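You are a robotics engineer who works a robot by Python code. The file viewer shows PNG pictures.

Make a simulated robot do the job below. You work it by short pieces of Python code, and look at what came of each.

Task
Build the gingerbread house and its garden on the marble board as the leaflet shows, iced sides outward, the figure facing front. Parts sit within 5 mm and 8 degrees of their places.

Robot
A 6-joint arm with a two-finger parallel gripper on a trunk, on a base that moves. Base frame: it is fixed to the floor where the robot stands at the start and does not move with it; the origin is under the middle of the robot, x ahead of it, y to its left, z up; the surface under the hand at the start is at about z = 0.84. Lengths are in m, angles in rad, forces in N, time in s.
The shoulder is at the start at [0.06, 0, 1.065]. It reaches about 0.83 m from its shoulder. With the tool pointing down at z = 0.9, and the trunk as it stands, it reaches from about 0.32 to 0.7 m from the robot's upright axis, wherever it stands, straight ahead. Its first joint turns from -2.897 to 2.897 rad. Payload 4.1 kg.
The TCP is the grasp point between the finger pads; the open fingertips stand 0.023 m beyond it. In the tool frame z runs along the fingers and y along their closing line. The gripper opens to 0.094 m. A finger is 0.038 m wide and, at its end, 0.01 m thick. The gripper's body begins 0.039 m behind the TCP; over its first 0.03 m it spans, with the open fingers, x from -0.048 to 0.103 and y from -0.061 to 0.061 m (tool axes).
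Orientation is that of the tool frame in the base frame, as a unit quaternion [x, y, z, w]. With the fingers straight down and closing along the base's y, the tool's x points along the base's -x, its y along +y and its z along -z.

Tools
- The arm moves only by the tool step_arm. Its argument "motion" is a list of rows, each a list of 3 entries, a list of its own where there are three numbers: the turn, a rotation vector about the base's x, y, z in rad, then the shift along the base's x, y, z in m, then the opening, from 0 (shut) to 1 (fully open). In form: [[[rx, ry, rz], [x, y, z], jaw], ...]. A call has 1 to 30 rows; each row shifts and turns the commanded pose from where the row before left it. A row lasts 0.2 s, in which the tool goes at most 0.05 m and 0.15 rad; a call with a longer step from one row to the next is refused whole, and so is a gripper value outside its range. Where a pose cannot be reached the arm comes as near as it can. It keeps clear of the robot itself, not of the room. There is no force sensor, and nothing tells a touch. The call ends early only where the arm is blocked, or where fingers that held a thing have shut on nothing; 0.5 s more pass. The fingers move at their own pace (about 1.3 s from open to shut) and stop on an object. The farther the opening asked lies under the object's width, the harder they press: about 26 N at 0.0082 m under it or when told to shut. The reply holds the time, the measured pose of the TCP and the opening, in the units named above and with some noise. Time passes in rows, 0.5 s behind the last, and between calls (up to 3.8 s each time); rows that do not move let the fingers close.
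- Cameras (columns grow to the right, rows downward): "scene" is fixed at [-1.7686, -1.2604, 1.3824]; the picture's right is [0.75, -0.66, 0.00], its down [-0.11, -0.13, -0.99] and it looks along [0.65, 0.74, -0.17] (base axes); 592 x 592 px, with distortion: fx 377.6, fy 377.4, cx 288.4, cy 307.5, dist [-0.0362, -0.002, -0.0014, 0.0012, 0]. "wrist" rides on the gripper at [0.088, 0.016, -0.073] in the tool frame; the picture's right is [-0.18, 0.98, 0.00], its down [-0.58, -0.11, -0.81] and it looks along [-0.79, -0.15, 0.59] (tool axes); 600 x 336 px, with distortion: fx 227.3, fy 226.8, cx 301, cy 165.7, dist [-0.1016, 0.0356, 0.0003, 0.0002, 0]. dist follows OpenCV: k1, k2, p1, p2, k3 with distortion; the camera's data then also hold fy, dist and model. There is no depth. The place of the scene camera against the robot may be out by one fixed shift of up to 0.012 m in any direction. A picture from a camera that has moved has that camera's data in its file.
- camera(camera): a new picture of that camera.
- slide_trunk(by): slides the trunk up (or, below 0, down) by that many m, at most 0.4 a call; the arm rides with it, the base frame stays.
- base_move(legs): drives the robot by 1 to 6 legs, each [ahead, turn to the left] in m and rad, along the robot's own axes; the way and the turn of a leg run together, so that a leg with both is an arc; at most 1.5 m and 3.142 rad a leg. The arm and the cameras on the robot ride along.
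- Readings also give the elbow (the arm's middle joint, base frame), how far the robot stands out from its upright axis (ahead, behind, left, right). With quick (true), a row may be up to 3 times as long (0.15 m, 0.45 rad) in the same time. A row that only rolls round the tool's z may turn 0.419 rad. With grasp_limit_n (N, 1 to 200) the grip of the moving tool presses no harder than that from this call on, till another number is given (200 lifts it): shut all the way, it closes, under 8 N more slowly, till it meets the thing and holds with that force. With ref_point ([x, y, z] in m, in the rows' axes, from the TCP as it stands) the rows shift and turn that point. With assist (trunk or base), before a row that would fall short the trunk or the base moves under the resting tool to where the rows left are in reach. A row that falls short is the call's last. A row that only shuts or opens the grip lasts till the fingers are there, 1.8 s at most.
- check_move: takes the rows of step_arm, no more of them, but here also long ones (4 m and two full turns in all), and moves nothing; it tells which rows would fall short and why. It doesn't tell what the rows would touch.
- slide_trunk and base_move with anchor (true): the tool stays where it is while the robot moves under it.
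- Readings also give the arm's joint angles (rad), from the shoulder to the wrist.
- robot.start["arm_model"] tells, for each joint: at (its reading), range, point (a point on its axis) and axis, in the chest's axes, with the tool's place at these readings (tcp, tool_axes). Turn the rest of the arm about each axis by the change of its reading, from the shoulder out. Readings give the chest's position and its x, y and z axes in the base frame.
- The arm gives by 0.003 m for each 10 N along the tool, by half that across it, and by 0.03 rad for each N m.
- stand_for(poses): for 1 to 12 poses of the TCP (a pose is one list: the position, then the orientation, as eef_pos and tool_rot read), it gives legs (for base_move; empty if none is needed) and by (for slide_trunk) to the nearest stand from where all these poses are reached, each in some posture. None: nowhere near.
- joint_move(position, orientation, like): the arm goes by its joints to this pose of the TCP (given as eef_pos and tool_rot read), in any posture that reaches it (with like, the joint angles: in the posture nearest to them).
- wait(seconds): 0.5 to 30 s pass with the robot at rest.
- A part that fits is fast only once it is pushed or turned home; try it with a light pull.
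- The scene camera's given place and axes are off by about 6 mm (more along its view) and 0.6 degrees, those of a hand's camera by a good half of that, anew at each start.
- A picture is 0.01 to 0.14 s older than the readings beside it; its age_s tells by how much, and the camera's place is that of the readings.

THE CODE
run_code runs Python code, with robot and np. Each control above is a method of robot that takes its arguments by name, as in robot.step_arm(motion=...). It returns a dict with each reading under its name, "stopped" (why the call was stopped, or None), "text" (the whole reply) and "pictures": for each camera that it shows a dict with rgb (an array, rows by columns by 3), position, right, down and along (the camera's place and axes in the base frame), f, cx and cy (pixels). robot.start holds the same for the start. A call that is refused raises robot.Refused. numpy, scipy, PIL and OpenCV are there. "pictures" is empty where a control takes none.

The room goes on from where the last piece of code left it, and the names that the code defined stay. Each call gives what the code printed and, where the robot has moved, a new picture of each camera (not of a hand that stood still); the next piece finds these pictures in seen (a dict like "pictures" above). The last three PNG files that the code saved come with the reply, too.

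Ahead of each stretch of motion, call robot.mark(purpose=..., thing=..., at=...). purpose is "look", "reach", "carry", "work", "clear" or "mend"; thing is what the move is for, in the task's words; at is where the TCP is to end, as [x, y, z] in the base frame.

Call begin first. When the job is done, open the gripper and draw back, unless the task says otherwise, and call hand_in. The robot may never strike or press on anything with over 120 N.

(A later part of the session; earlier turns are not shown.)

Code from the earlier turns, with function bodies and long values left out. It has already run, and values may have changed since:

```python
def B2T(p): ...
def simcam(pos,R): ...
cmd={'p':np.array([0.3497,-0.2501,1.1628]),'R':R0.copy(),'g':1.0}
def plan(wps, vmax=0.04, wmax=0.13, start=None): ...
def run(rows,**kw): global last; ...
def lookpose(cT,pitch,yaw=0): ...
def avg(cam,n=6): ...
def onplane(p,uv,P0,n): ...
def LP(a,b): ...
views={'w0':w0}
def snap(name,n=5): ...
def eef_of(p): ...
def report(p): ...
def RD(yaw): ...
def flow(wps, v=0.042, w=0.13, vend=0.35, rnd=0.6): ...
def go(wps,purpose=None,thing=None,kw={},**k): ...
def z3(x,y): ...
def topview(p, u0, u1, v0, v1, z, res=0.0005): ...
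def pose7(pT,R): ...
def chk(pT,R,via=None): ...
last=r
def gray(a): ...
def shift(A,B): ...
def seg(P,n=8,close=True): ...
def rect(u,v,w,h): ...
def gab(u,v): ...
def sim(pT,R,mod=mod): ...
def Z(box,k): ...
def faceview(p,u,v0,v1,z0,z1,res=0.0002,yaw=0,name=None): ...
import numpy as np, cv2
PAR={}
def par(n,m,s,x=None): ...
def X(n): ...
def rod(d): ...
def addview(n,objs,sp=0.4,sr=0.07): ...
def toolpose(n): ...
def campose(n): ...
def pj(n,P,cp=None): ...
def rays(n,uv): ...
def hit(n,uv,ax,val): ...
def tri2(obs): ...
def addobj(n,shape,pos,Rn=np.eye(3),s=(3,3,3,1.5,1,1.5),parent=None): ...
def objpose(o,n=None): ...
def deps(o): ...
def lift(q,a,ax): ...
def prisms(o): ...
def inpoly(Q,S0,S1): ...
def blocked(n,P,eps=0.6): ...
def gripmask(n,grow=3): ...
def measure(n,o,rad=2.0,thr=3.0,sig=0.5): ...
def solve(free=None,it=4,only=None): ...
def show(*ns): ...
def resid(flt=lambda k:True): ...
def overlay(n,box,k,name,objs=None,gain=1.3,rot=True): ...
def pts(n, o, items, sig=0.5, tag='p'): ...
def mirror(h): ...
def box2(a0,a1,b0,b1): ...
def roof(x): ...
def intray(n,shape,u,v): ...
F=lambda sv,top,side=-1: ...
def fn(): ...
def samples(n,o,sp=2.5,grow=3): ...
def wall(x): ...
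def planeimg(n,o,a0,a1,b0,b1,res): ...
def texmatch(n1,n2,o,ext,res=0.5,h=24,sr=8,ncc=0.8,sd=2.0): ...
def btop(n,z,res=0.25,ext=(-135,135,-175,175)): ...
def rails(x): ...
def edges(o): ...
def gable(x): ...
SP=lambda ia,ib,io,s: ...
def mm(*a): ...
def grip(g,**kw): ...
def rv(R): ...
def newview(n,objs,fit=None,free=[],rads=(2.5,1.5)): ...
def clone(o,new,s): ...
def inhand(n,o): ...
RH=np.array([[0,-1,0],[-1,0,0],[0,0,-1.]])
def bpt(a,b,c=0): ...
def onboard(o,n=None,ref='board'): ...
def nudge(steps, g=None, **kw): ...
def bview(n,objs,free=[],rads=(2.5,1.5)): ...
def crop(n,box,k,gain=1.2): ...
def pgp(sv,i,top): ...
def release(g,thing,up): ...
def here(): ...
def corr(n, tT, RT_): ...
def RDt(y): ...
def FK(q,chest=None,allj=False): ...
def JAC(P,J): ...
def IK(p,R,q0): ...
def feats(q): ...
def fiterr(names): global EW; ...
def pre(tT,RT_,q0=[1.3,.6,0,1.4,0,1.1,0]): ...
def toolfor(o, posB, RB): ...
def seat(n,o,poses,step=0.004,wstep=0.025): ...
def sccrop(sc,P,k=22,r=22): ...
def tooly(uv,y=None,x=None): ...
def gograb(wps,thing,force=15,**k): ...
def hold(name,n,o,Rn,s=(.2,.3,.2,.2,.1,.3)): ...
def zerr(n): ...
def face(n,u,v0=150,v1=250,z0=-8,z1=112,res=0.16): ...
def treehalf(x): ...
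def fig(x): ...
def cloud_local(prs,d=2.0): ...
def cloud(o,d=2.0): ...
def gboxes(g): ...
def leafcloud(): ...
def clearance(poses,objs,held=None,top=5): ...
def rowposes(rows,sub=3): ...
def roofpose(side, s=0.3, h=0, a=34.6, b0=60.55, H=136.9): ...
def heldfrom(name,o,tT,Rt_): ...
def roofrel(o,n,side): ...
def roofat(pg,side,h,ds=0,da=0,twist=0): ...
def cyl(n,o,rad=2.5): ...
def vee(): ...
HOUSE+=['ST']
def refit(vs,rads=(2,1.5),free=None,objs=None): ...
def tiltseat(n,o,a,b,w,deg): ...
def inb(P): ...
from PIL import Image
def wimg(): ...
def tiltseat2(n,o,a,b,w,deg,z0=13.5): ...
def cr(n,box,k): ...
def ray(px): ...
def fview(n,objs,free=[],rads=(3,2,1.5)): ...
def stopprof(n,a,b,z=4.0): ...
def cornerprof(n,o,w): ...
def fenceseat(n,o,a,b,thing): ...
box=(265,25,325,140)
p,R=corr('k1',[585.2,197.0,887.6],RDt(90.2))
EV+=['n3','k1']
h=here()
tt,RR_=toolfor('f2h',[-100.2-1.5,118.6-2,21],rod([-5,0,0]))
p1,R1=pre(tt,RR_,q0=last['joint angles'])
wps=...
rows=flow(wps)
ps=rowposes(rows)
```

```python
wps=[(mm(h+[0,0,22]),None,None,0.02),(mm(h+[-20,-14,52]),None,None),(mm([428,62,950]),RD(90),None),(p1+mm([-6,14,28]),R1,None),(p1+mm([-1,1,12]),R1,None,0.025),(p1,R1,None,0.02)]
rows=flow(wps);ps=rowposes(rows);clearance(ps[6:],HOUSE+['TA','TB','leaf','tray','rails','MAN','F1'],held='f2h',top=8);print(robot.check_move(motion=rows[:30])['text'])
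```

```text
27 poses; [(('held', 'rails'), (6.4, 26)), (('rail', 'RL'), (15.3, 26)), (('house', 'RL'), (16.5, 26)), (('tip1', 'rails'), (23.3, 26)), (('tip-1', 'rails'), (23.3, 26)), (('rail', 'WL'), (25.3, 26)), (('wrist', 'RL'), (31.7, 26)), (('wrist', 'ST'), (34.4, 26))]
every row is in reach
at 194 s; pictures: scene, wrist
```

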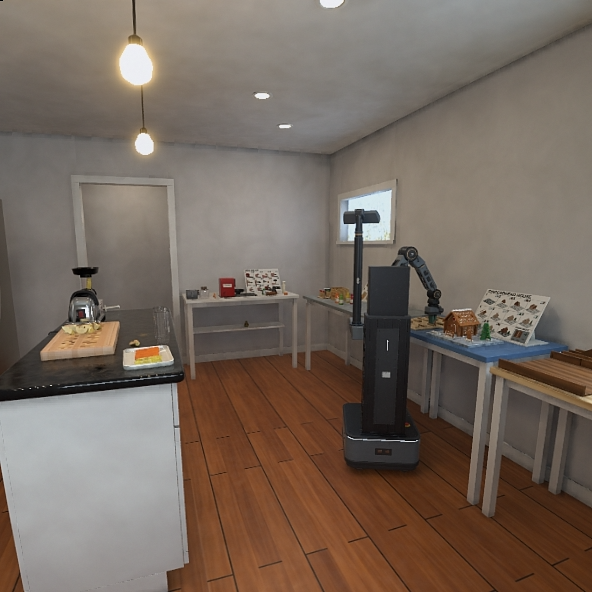

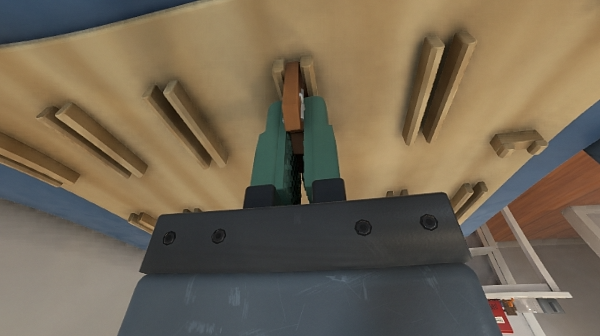

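```python
r=go(wps,'carry','second fence')
```

```text
11 rows
t 196.7 T pos [ 0.4223 -0.029   0.9147] err mm [2.3 0.6 0.8] rot err deg [0.   0.3  0.48] grip 0.0063 stopped None
at 197 s; pictures: scene, wrist
```

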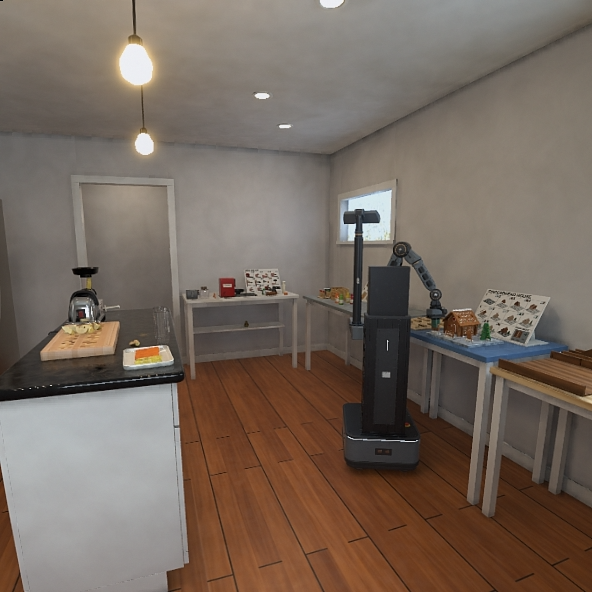

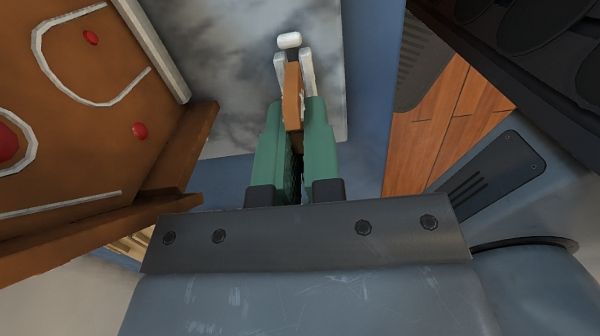

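```python
for i,v in ((1,0.2),(3,-0.2),(5,0.0)): X('o_f2h')[i]=v; PAR['o_f2h']['m'][i]=v
fview('k3',['board','rails','f2h','F1']+HOUSE,free=['o_f2h']);views['k3']['q']=last['joint angles']
R_,t_=onboard('f2h','k3');print('fence',t_.round(2),rv(R_).round(2))
overlay('k3',(255,20,345,130),9,'a.png');overlay('k3',(0,0,400,336),3,'b.png')
stopprof('k3',-100.1,82,6);cornerprof('k3','f2h',31.7)
```

```text
k3 tool [422.45 -28.83 914.43] vs cmd [2.43 0.8  0.58] [-0.01  0.14  0.48]
v_k3 [ 0.18 -0.11 -0.78  0.01 -0.06  0.01] +- [0.11 0.13 0.1  0.05 0.06 0.06]
o_f2h [-0.98  0.48 38.87 -0.32 -0.09 -0.17] +- [0.16 0.13 0.19 0.18 0.1  0.25]
k3/board 42 0.24; k3/f2h 52 0.19; k3/Fr4 45 0.21; k3/WL 146 0.31; k3/RL 48 1.11
fence [-101.25  117.06   20.69] [-5.04  0.55 -0.23]
k3 edges 77.6 85.7 mid 81.65
k3 f2h near corner at -30.7
at 197 s; pictures: a.png, b.png
```

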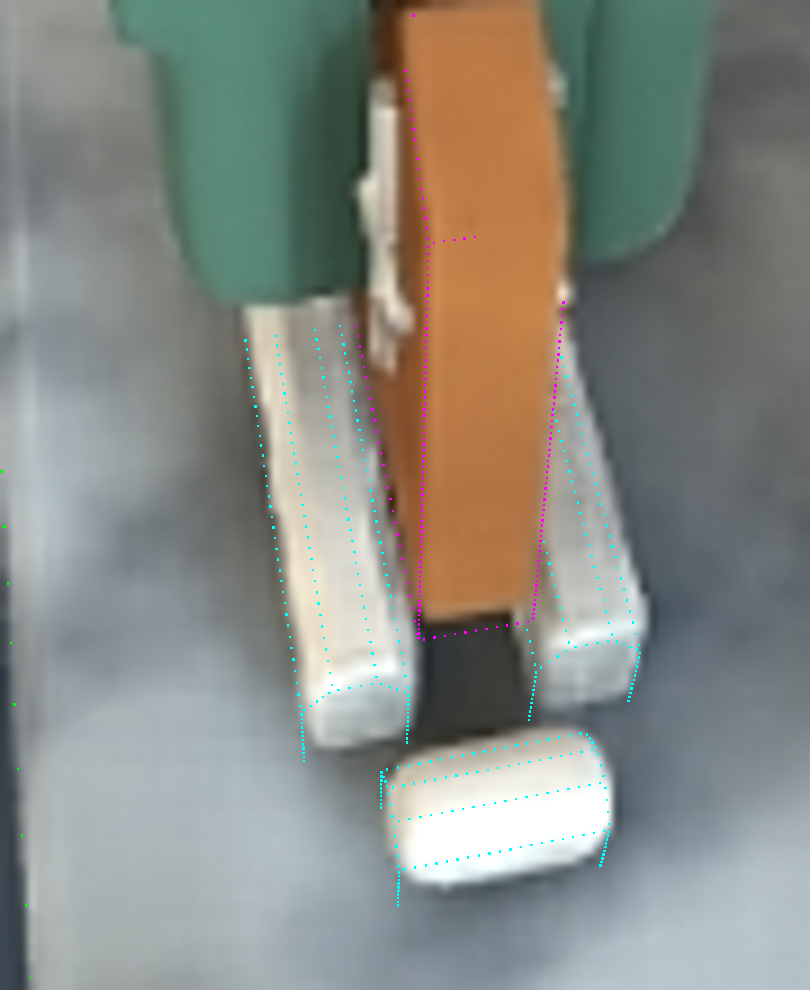

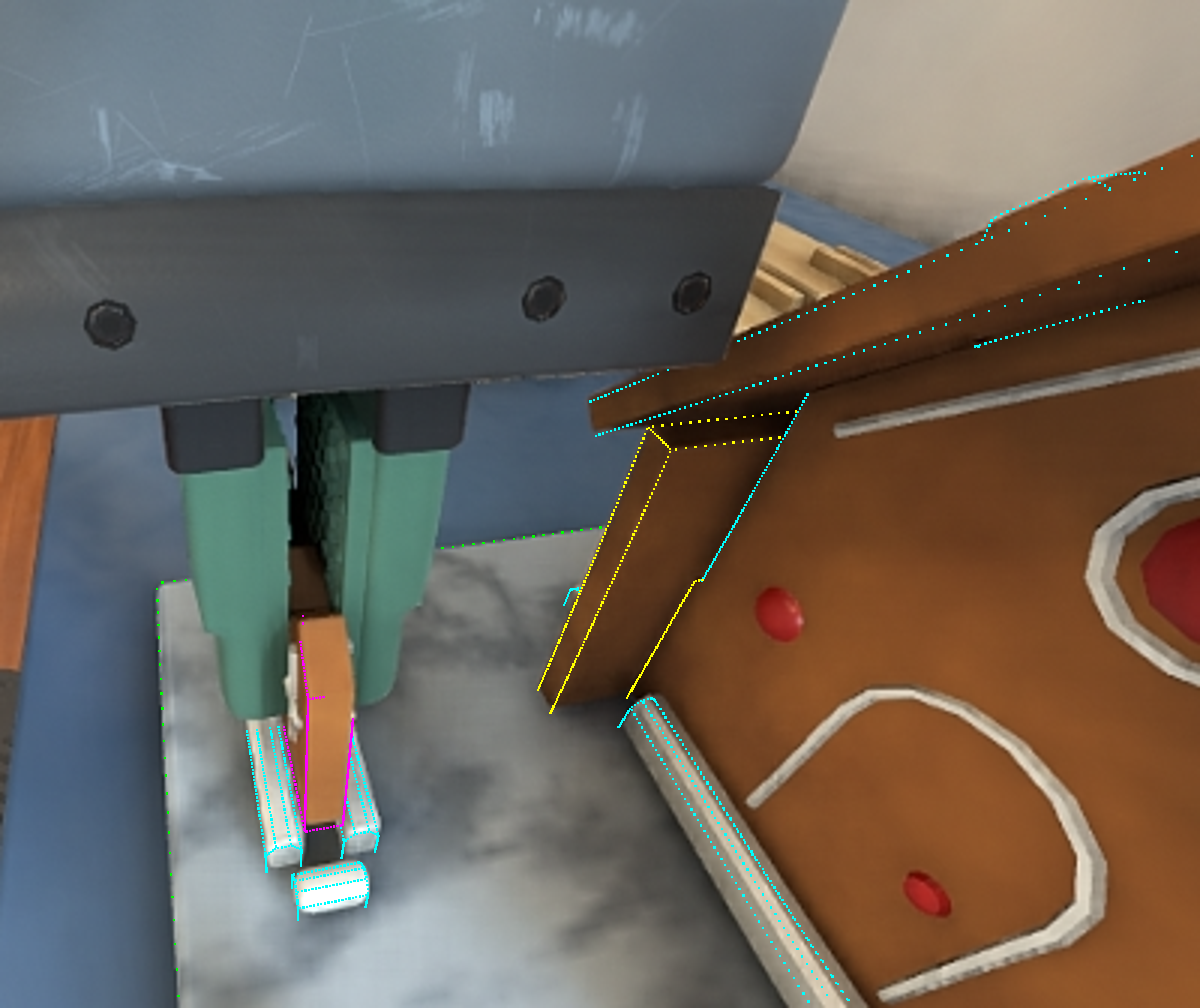

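```python
fenceseat('k3','f2h',-100.2,117.9,'second fence')
```

```text
t 198.5 T pos [ 0.4224 -0.0306  0.8993] err mm [1.7 0.7 1.9] rot err deg [-0.18 -0.33  0.62] grip 0.0063 stopped None
[-0.72 -0.12  1.29]
t 199.2 T pos [ 0.4233 -0.033   0.8953] err mm [ 2.6 -1.   2. ] rot err deg [-0.28 -0.27  0.62] grip 0.0063 stopped None
[ 0.14 -1.76  1.39]
at 199 s; pictures: scene, wrist
```

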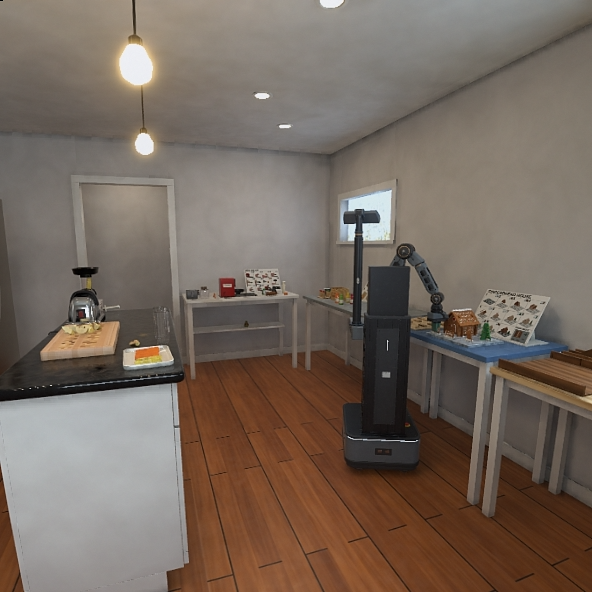

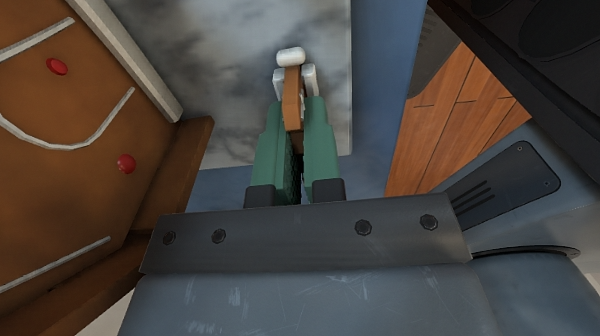

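```python
clone('f2h','f2h2',(.5,.2,1.,.3,2,.3))
fview('k4',['board','rails','f2h2']+HOUSE,free=['o_f2h2'])
R_,t_=onboard('f2h2','k4');print('fence',t_.round(2),rv(R_).round(2))
R_,t_=onboard('f2h','k4');print('fence',t_.round(2),rv(R_).round(2))
addobj('F2','fence',[t_[0],t_[1]+.7,0.7],s=(.7,.7,1.5,1.5,1.5,1),parent='board')
W=Image.new('RGB',(60*8*3,115*8));W.paste(cr('k3',box,8),(0,0));W.paste(cr('k4',box,8),(480,0));W.paste(cr('n4',box,8),(960,0));W.save('a.png')
h=here()
wps=[(mm(h+[0,0,34]),None,0.3,0.024),(mm([402,h[1]-14,985]),RD(88),0.4),(mm([372,-135,1075]),RD(0),1.0)]
g0=cmd['g'];cmd['g']=0.3
rows=flow(wps);print(len(rows));clearance(rowposes(rows),HOUSE+['TA','TB','leaf','tray','MAN','F1'],top=10);clearance(rowposes(rows),['F2'],top=3);print(robot.check_move(motion=rows[:30])['text'])
cmd['g']=g0
```

```text
k4 tool [423.39 -31.86 894.51] vs cmd [2.69 0.15 1.18] [-0.15 -0.26  0.57]
v_k4 [ 0.05  0.18 -0.59  0.1   0.07  0.04] +- [0.09 0.14 0.12 0.05 0.06 0.06]
o_f2h2 [-0.57  0.63 39.75 -0.25 -0.66 -0.17] +- [0.42 0.14 0.9  0.27 1.24 0.25]
k4/board 42 0.14; k4/f2h2 51 0.27; k4/Fr4 34 0.44; k4/WL 119 0.26; k4/RL 16 0.41
fence [-99.81 116.93  -0.19] [ 0.44 -0.46  0.09]
fence [-99.67 117.35   0.7 ] [-0.14 -0.4   0.09]
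16
48 poses; [(('rail', 'WL'), (14.5, 0)), (('rail', 'RL'), (14.6, 0)), (('house', 'RL'), (15.1, 0)), (('wrist', 'RL'), (23.9, 0)), (('house', 'WL'), (27.5, 0)), (('wrist', 'RR2'), (28.2, 2)), (('house', 'ST'), (29.2, 3)), (('wrist', 'ST'), (29.8, 2)), (('house', 'RR2'), (31.3, 5)), (('rail', 'ST'), (32.0, 6))]
48 poses; [(('tip-1', 'F2'), (7.1, 4)), (('fin-1', 'F2'), (7.9, 0)), (('tip1', 'F2'), (13.1, 0))]
every row is in reach
at 199 s; pictures: scene, wrist, a.png
```

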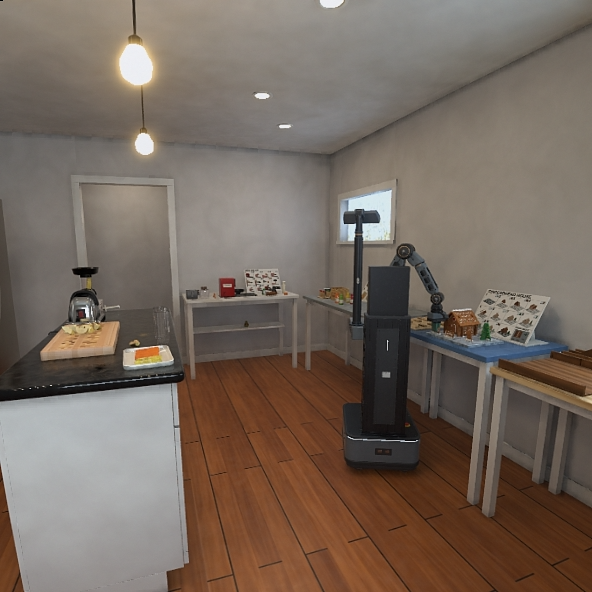

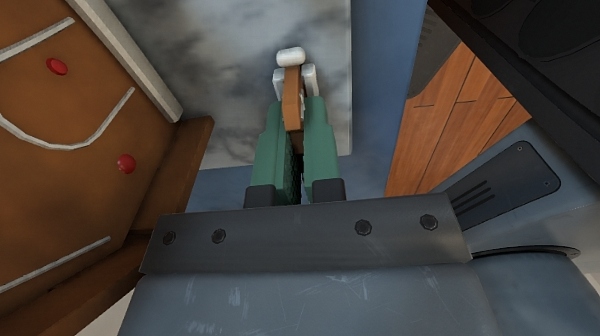

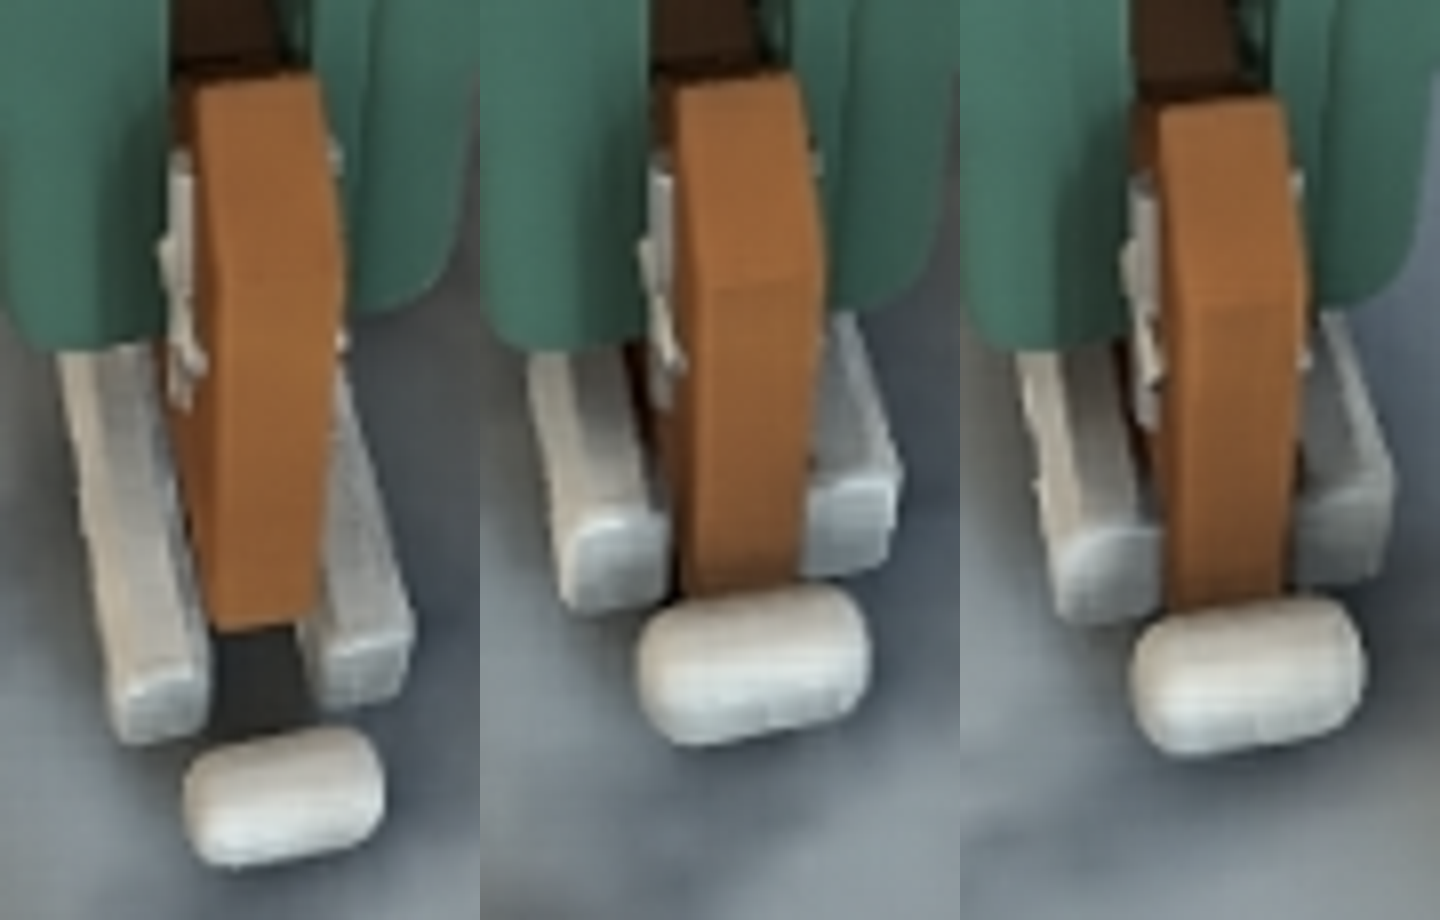

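```python
release(0.3,'second fence',tuple(np.array([372,-135,1075])-here()))
r=go(wps)
```

```text
t 200.2 T pos [ 0.4236 -0.0337  0.8957] err mm [ 2.9 -1.7  2.4] rot err deg [-0.37 -0.21  0.61] grip 0.0283 stopped None
16 rows
t 203.8 T pos [ 0.3755 -0.135   1.0764] err mm [3.5 0.  1.4] rot err deg [0.   0.   0.59] grip 0.0918 stopped None
at 204 s; pictures: scene, wrist
```

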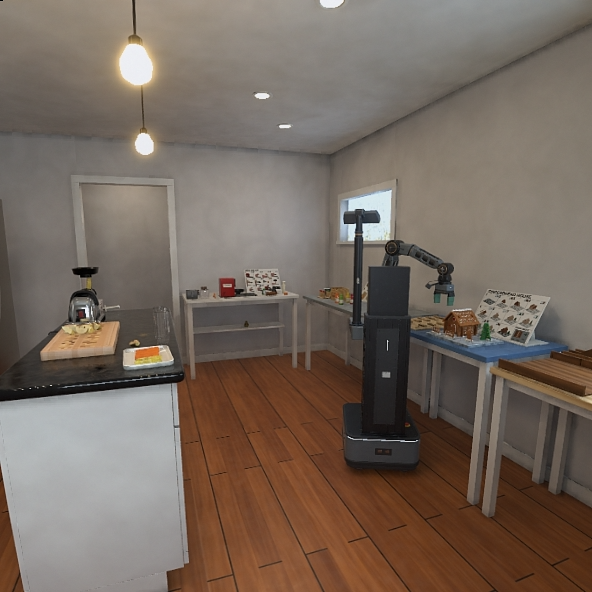

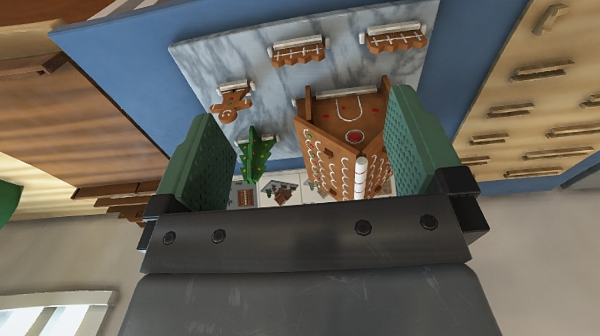

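```python
ALL=HOUSE+['TA4','TB','MAN','F1','F2']
fview('z1',['board','rails','tray']+ALL)
overlay('z1',(165,0,445,215),5,'a.png')
cr('z1',(165,0,445,215),5).save('b.png')
Z_=[]
for o in ALL:
    if o=='ST': continue
    clone(o,o+'_z',(1.5,1.5,1.5,1.5,1.5,1.5));Z_.append(o+'_z')
fview('z2',['board','rails','tray','ST']+Z_,free=['o_'+o for o in Z_],rads=(2,1.5))
for o in Z_:
    Ra,ta=onboard(o);Rb_,tb_=onboard(o[:-2]);print(o,ta.round(1),'shift',(ta-tb_).round(1),'turn',rv(Ra@Rb_.T).round(1))
```

```text
z1 tool [ 375.62 -134.83 1076.28] vs cmd [3.62 0.17 1.28] [-0.02 -0.12  0.64]
v_z1 [ 0.58  0.47  0.08  0.01 -0.02  0.04] +- [0.15 0.13 0.16 0.03 0.04 0.03]
z1/board 144 0.19; z1/tray 83 0.17; z1/Fr4 21 0.46; z1/WR 32 0.22; z1/WL 15 0.55; z1/RR2 112 0.12; z1/RL 25 0.71; z1/TA4 24 0.63; z1/TB 35 0.41; z1/MAN 32 0.47; z1/F1 36 0.25; z1/F2 49 0.22
z2 tool [ 375.31 -135.1  1076.4 ] vs cmd [ 3.31 -0.1   1.4 ] [-0.01 -0.12  0.63]
v_z2 [ 0.28  0.2   0.2   0.02 -0.03  0.02] +- [0.23 0.23 0.22 0.03 0.04 0.04]
o_B4_z [84.55 61.    0.27  0.03  0.27  0.33] +- [1.5 1.5 1.5 1.5 1.5 1.5]
o_Fr4_z [-14.85  60.88   0.57   0.51  -0.48   0.49] +- [1.37 0.56 1.36 0.69 1.15 1.33]
o_WR_z [35.59  5.03  0.33  0.12 -0.21  0.4 ] +- [1.44 1.19 1.48 0.39 1.28 0.93]
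o_WL_z [ 33.75 116.27   0.59   0.15   0.12   0.85] +- [1.43 1.1  1.5  1.23 1.46 0.89]
o_RR2_z [ 34.42 -13.9   67.98   0.03   0.03   0.05] +- [1.2  0.53 0.8  0.38 0.34 0.29]
o_RL_z [ 34.38 134.4   67.12  -0.4    0.56   0.15] +- [1.35 1.08 1.08 0.78 0.51 0.49]
o_TA4_z [  60.57 -103.75    0.72    0.57   -0.38    0.14] +- [1.23 0.77 1.07 0.68 1.28 1.36]
o_TB_z [  61.66 -105.09    0.93   -0.12    0.16   -0.47] +- [1.31 0.82 1.17 0.56 1.15 1.  ]
o_MAN_z [ -55.99 -100.31    1.86   -0.55   -0.11    0.57] +- [0.94 0.72 1.14 0.97 0.73 0.84]
o_F1_z [-100.44    1.05    0.63   -0.88    0.04   -0.31] +- [0.81 0.4  1.12 0.76 1.19 0.58]
o_F2_z [-99.91 117.22   0.89  -0.66  -0.34   0.04] +- [0.81 0.54 0.98 0.69 0.94 0.46]
z2/board 144 0.11; z2/tray 83 0.11; z2/Fr4_z 18 0.20; z2/WR_z 32 0.17; z2/WL_z 17 0.14; z2/RR2_z 125 0.10; z2/RL_z 25 0.15; z2/TA4_z 21 0.12; z2/TB_z 36 0.08; z2/MAN_z 30 0.14; z2/F1_z 36 0.21; z2/F2_z 47 0.14
B4_z [84.6 61.   0.3] shift [0. 0. 0.] turn [0. 0. 0.]
Fr4_z [-14.8  60.9   0.6] shift [ 0.1  0.3 -0.2] turn [ 0.4 -0.2  0.3]
WR_z [35.6  5.   0.3] shift [-0.2 -0.2 -0.1] turn [-0.5 -0.2  0.3]
WL_z [ 33.8 116.3   0.6] shift [-0.3  0.5 -0. ] turn [0.4 0.2 0.1]
RR2_z [ 34.4 -13.9  68. ] shift [ 0.  -0.4 -0.4] turn [-0.   0.1 -0.1]
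RL_z [ 34.4 134.4  67.1] shift [-0.5 -0.2 -0.7] turn [-0.4  0.5 -0.2]
TA4_z [  60.6 -103.8    0.7] shift [ 0.5  0.9 -0.1] turn [ 0.5 -0.3  0.1]
TB_z [  61.7 -105.1    0.9] shift [ 0.  -1.1  0.6] turn [-0.1  0.4  0.6]
MAN_z [ -56.  -100.3    1.9] shift [-0.5 -0.   0. ] turn [-0.6 -1.  -1. ]
F1_z [-100.4    1.     0.6] shift [-0.4 -0.8  0.4] turn [-0.9  0.  -0.3]
F2_z [-99.9 117.2   0.9] shift [-0.2 -0.8  0.2] turn [-0.7 -0.3  0. ]
at 204 s; pictures: a.png, b.png
```

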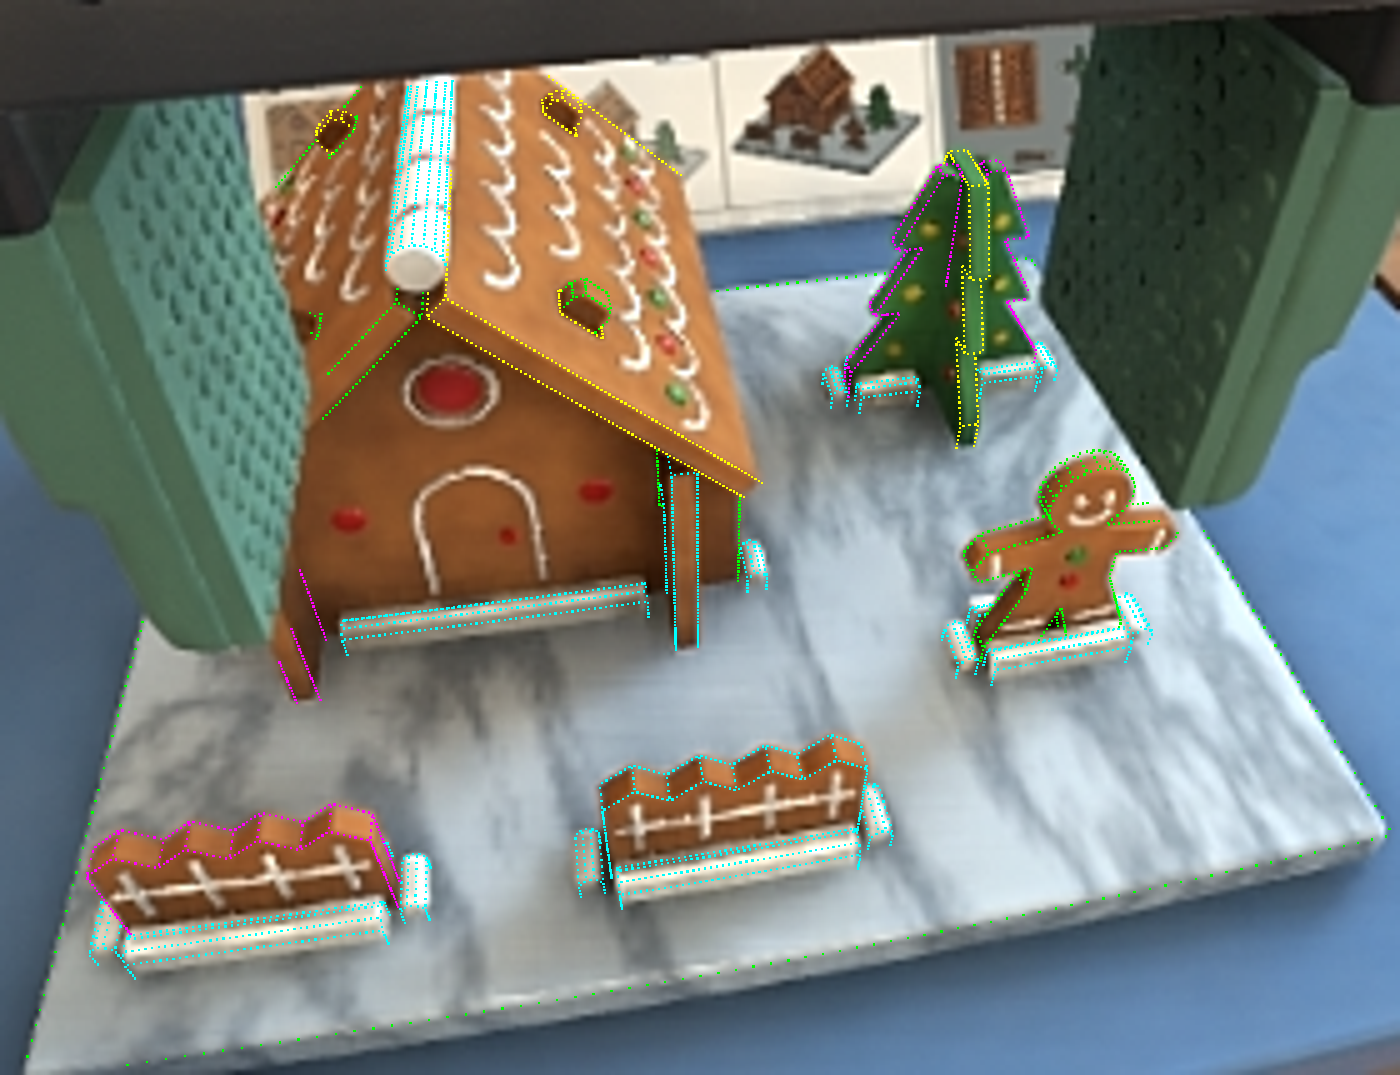

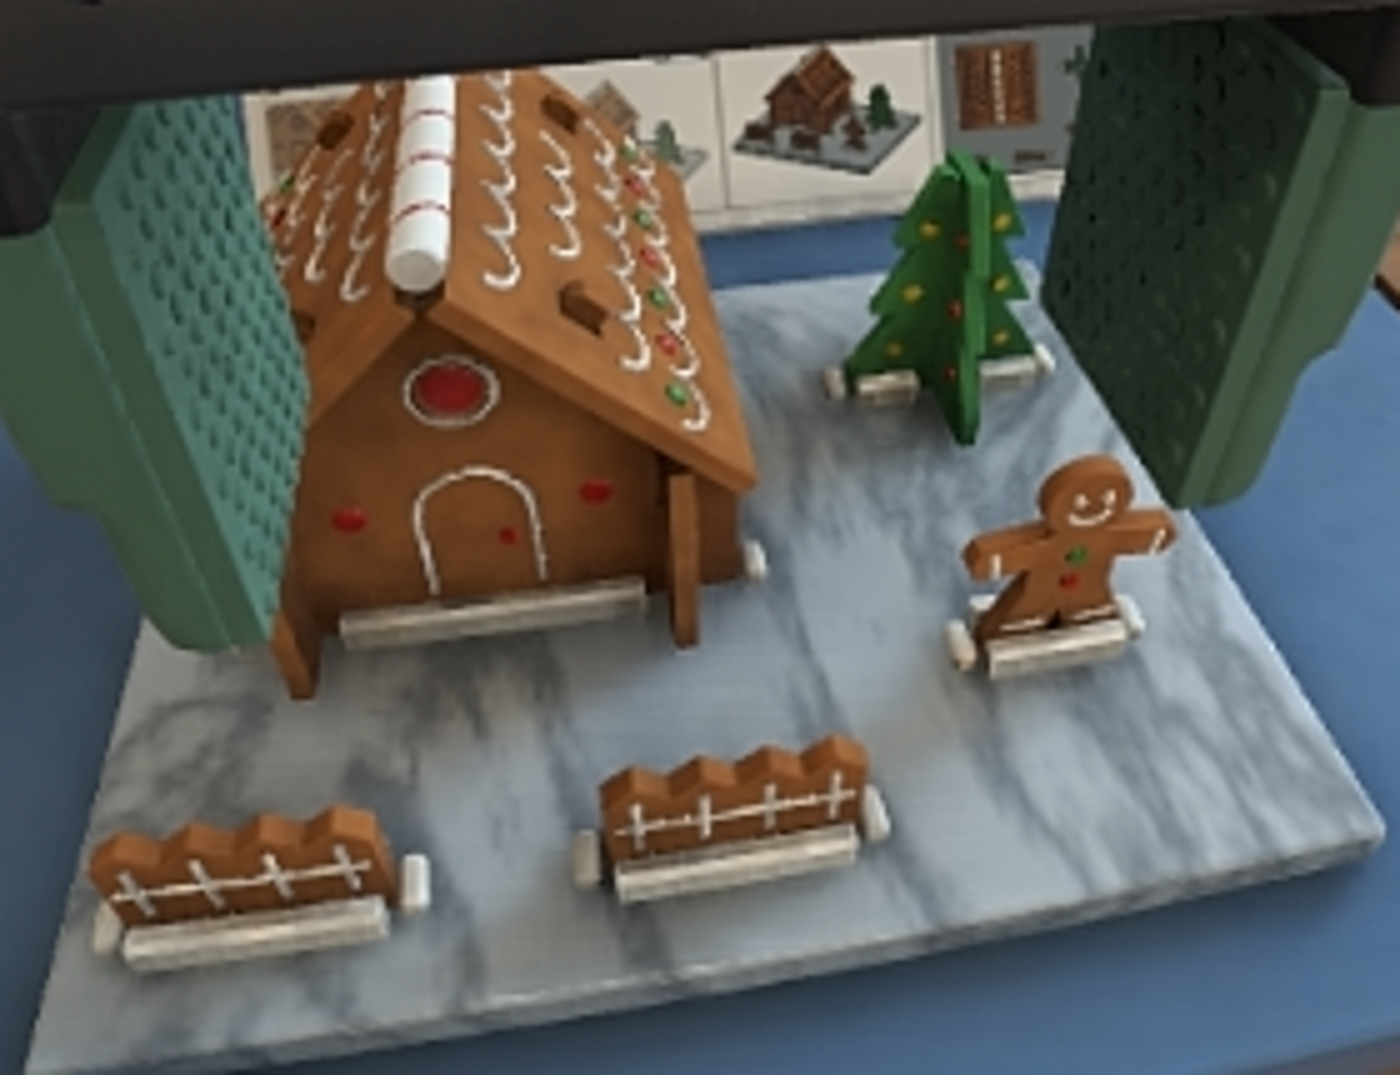

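Request:
hand_in()

```text
Handed in.
```

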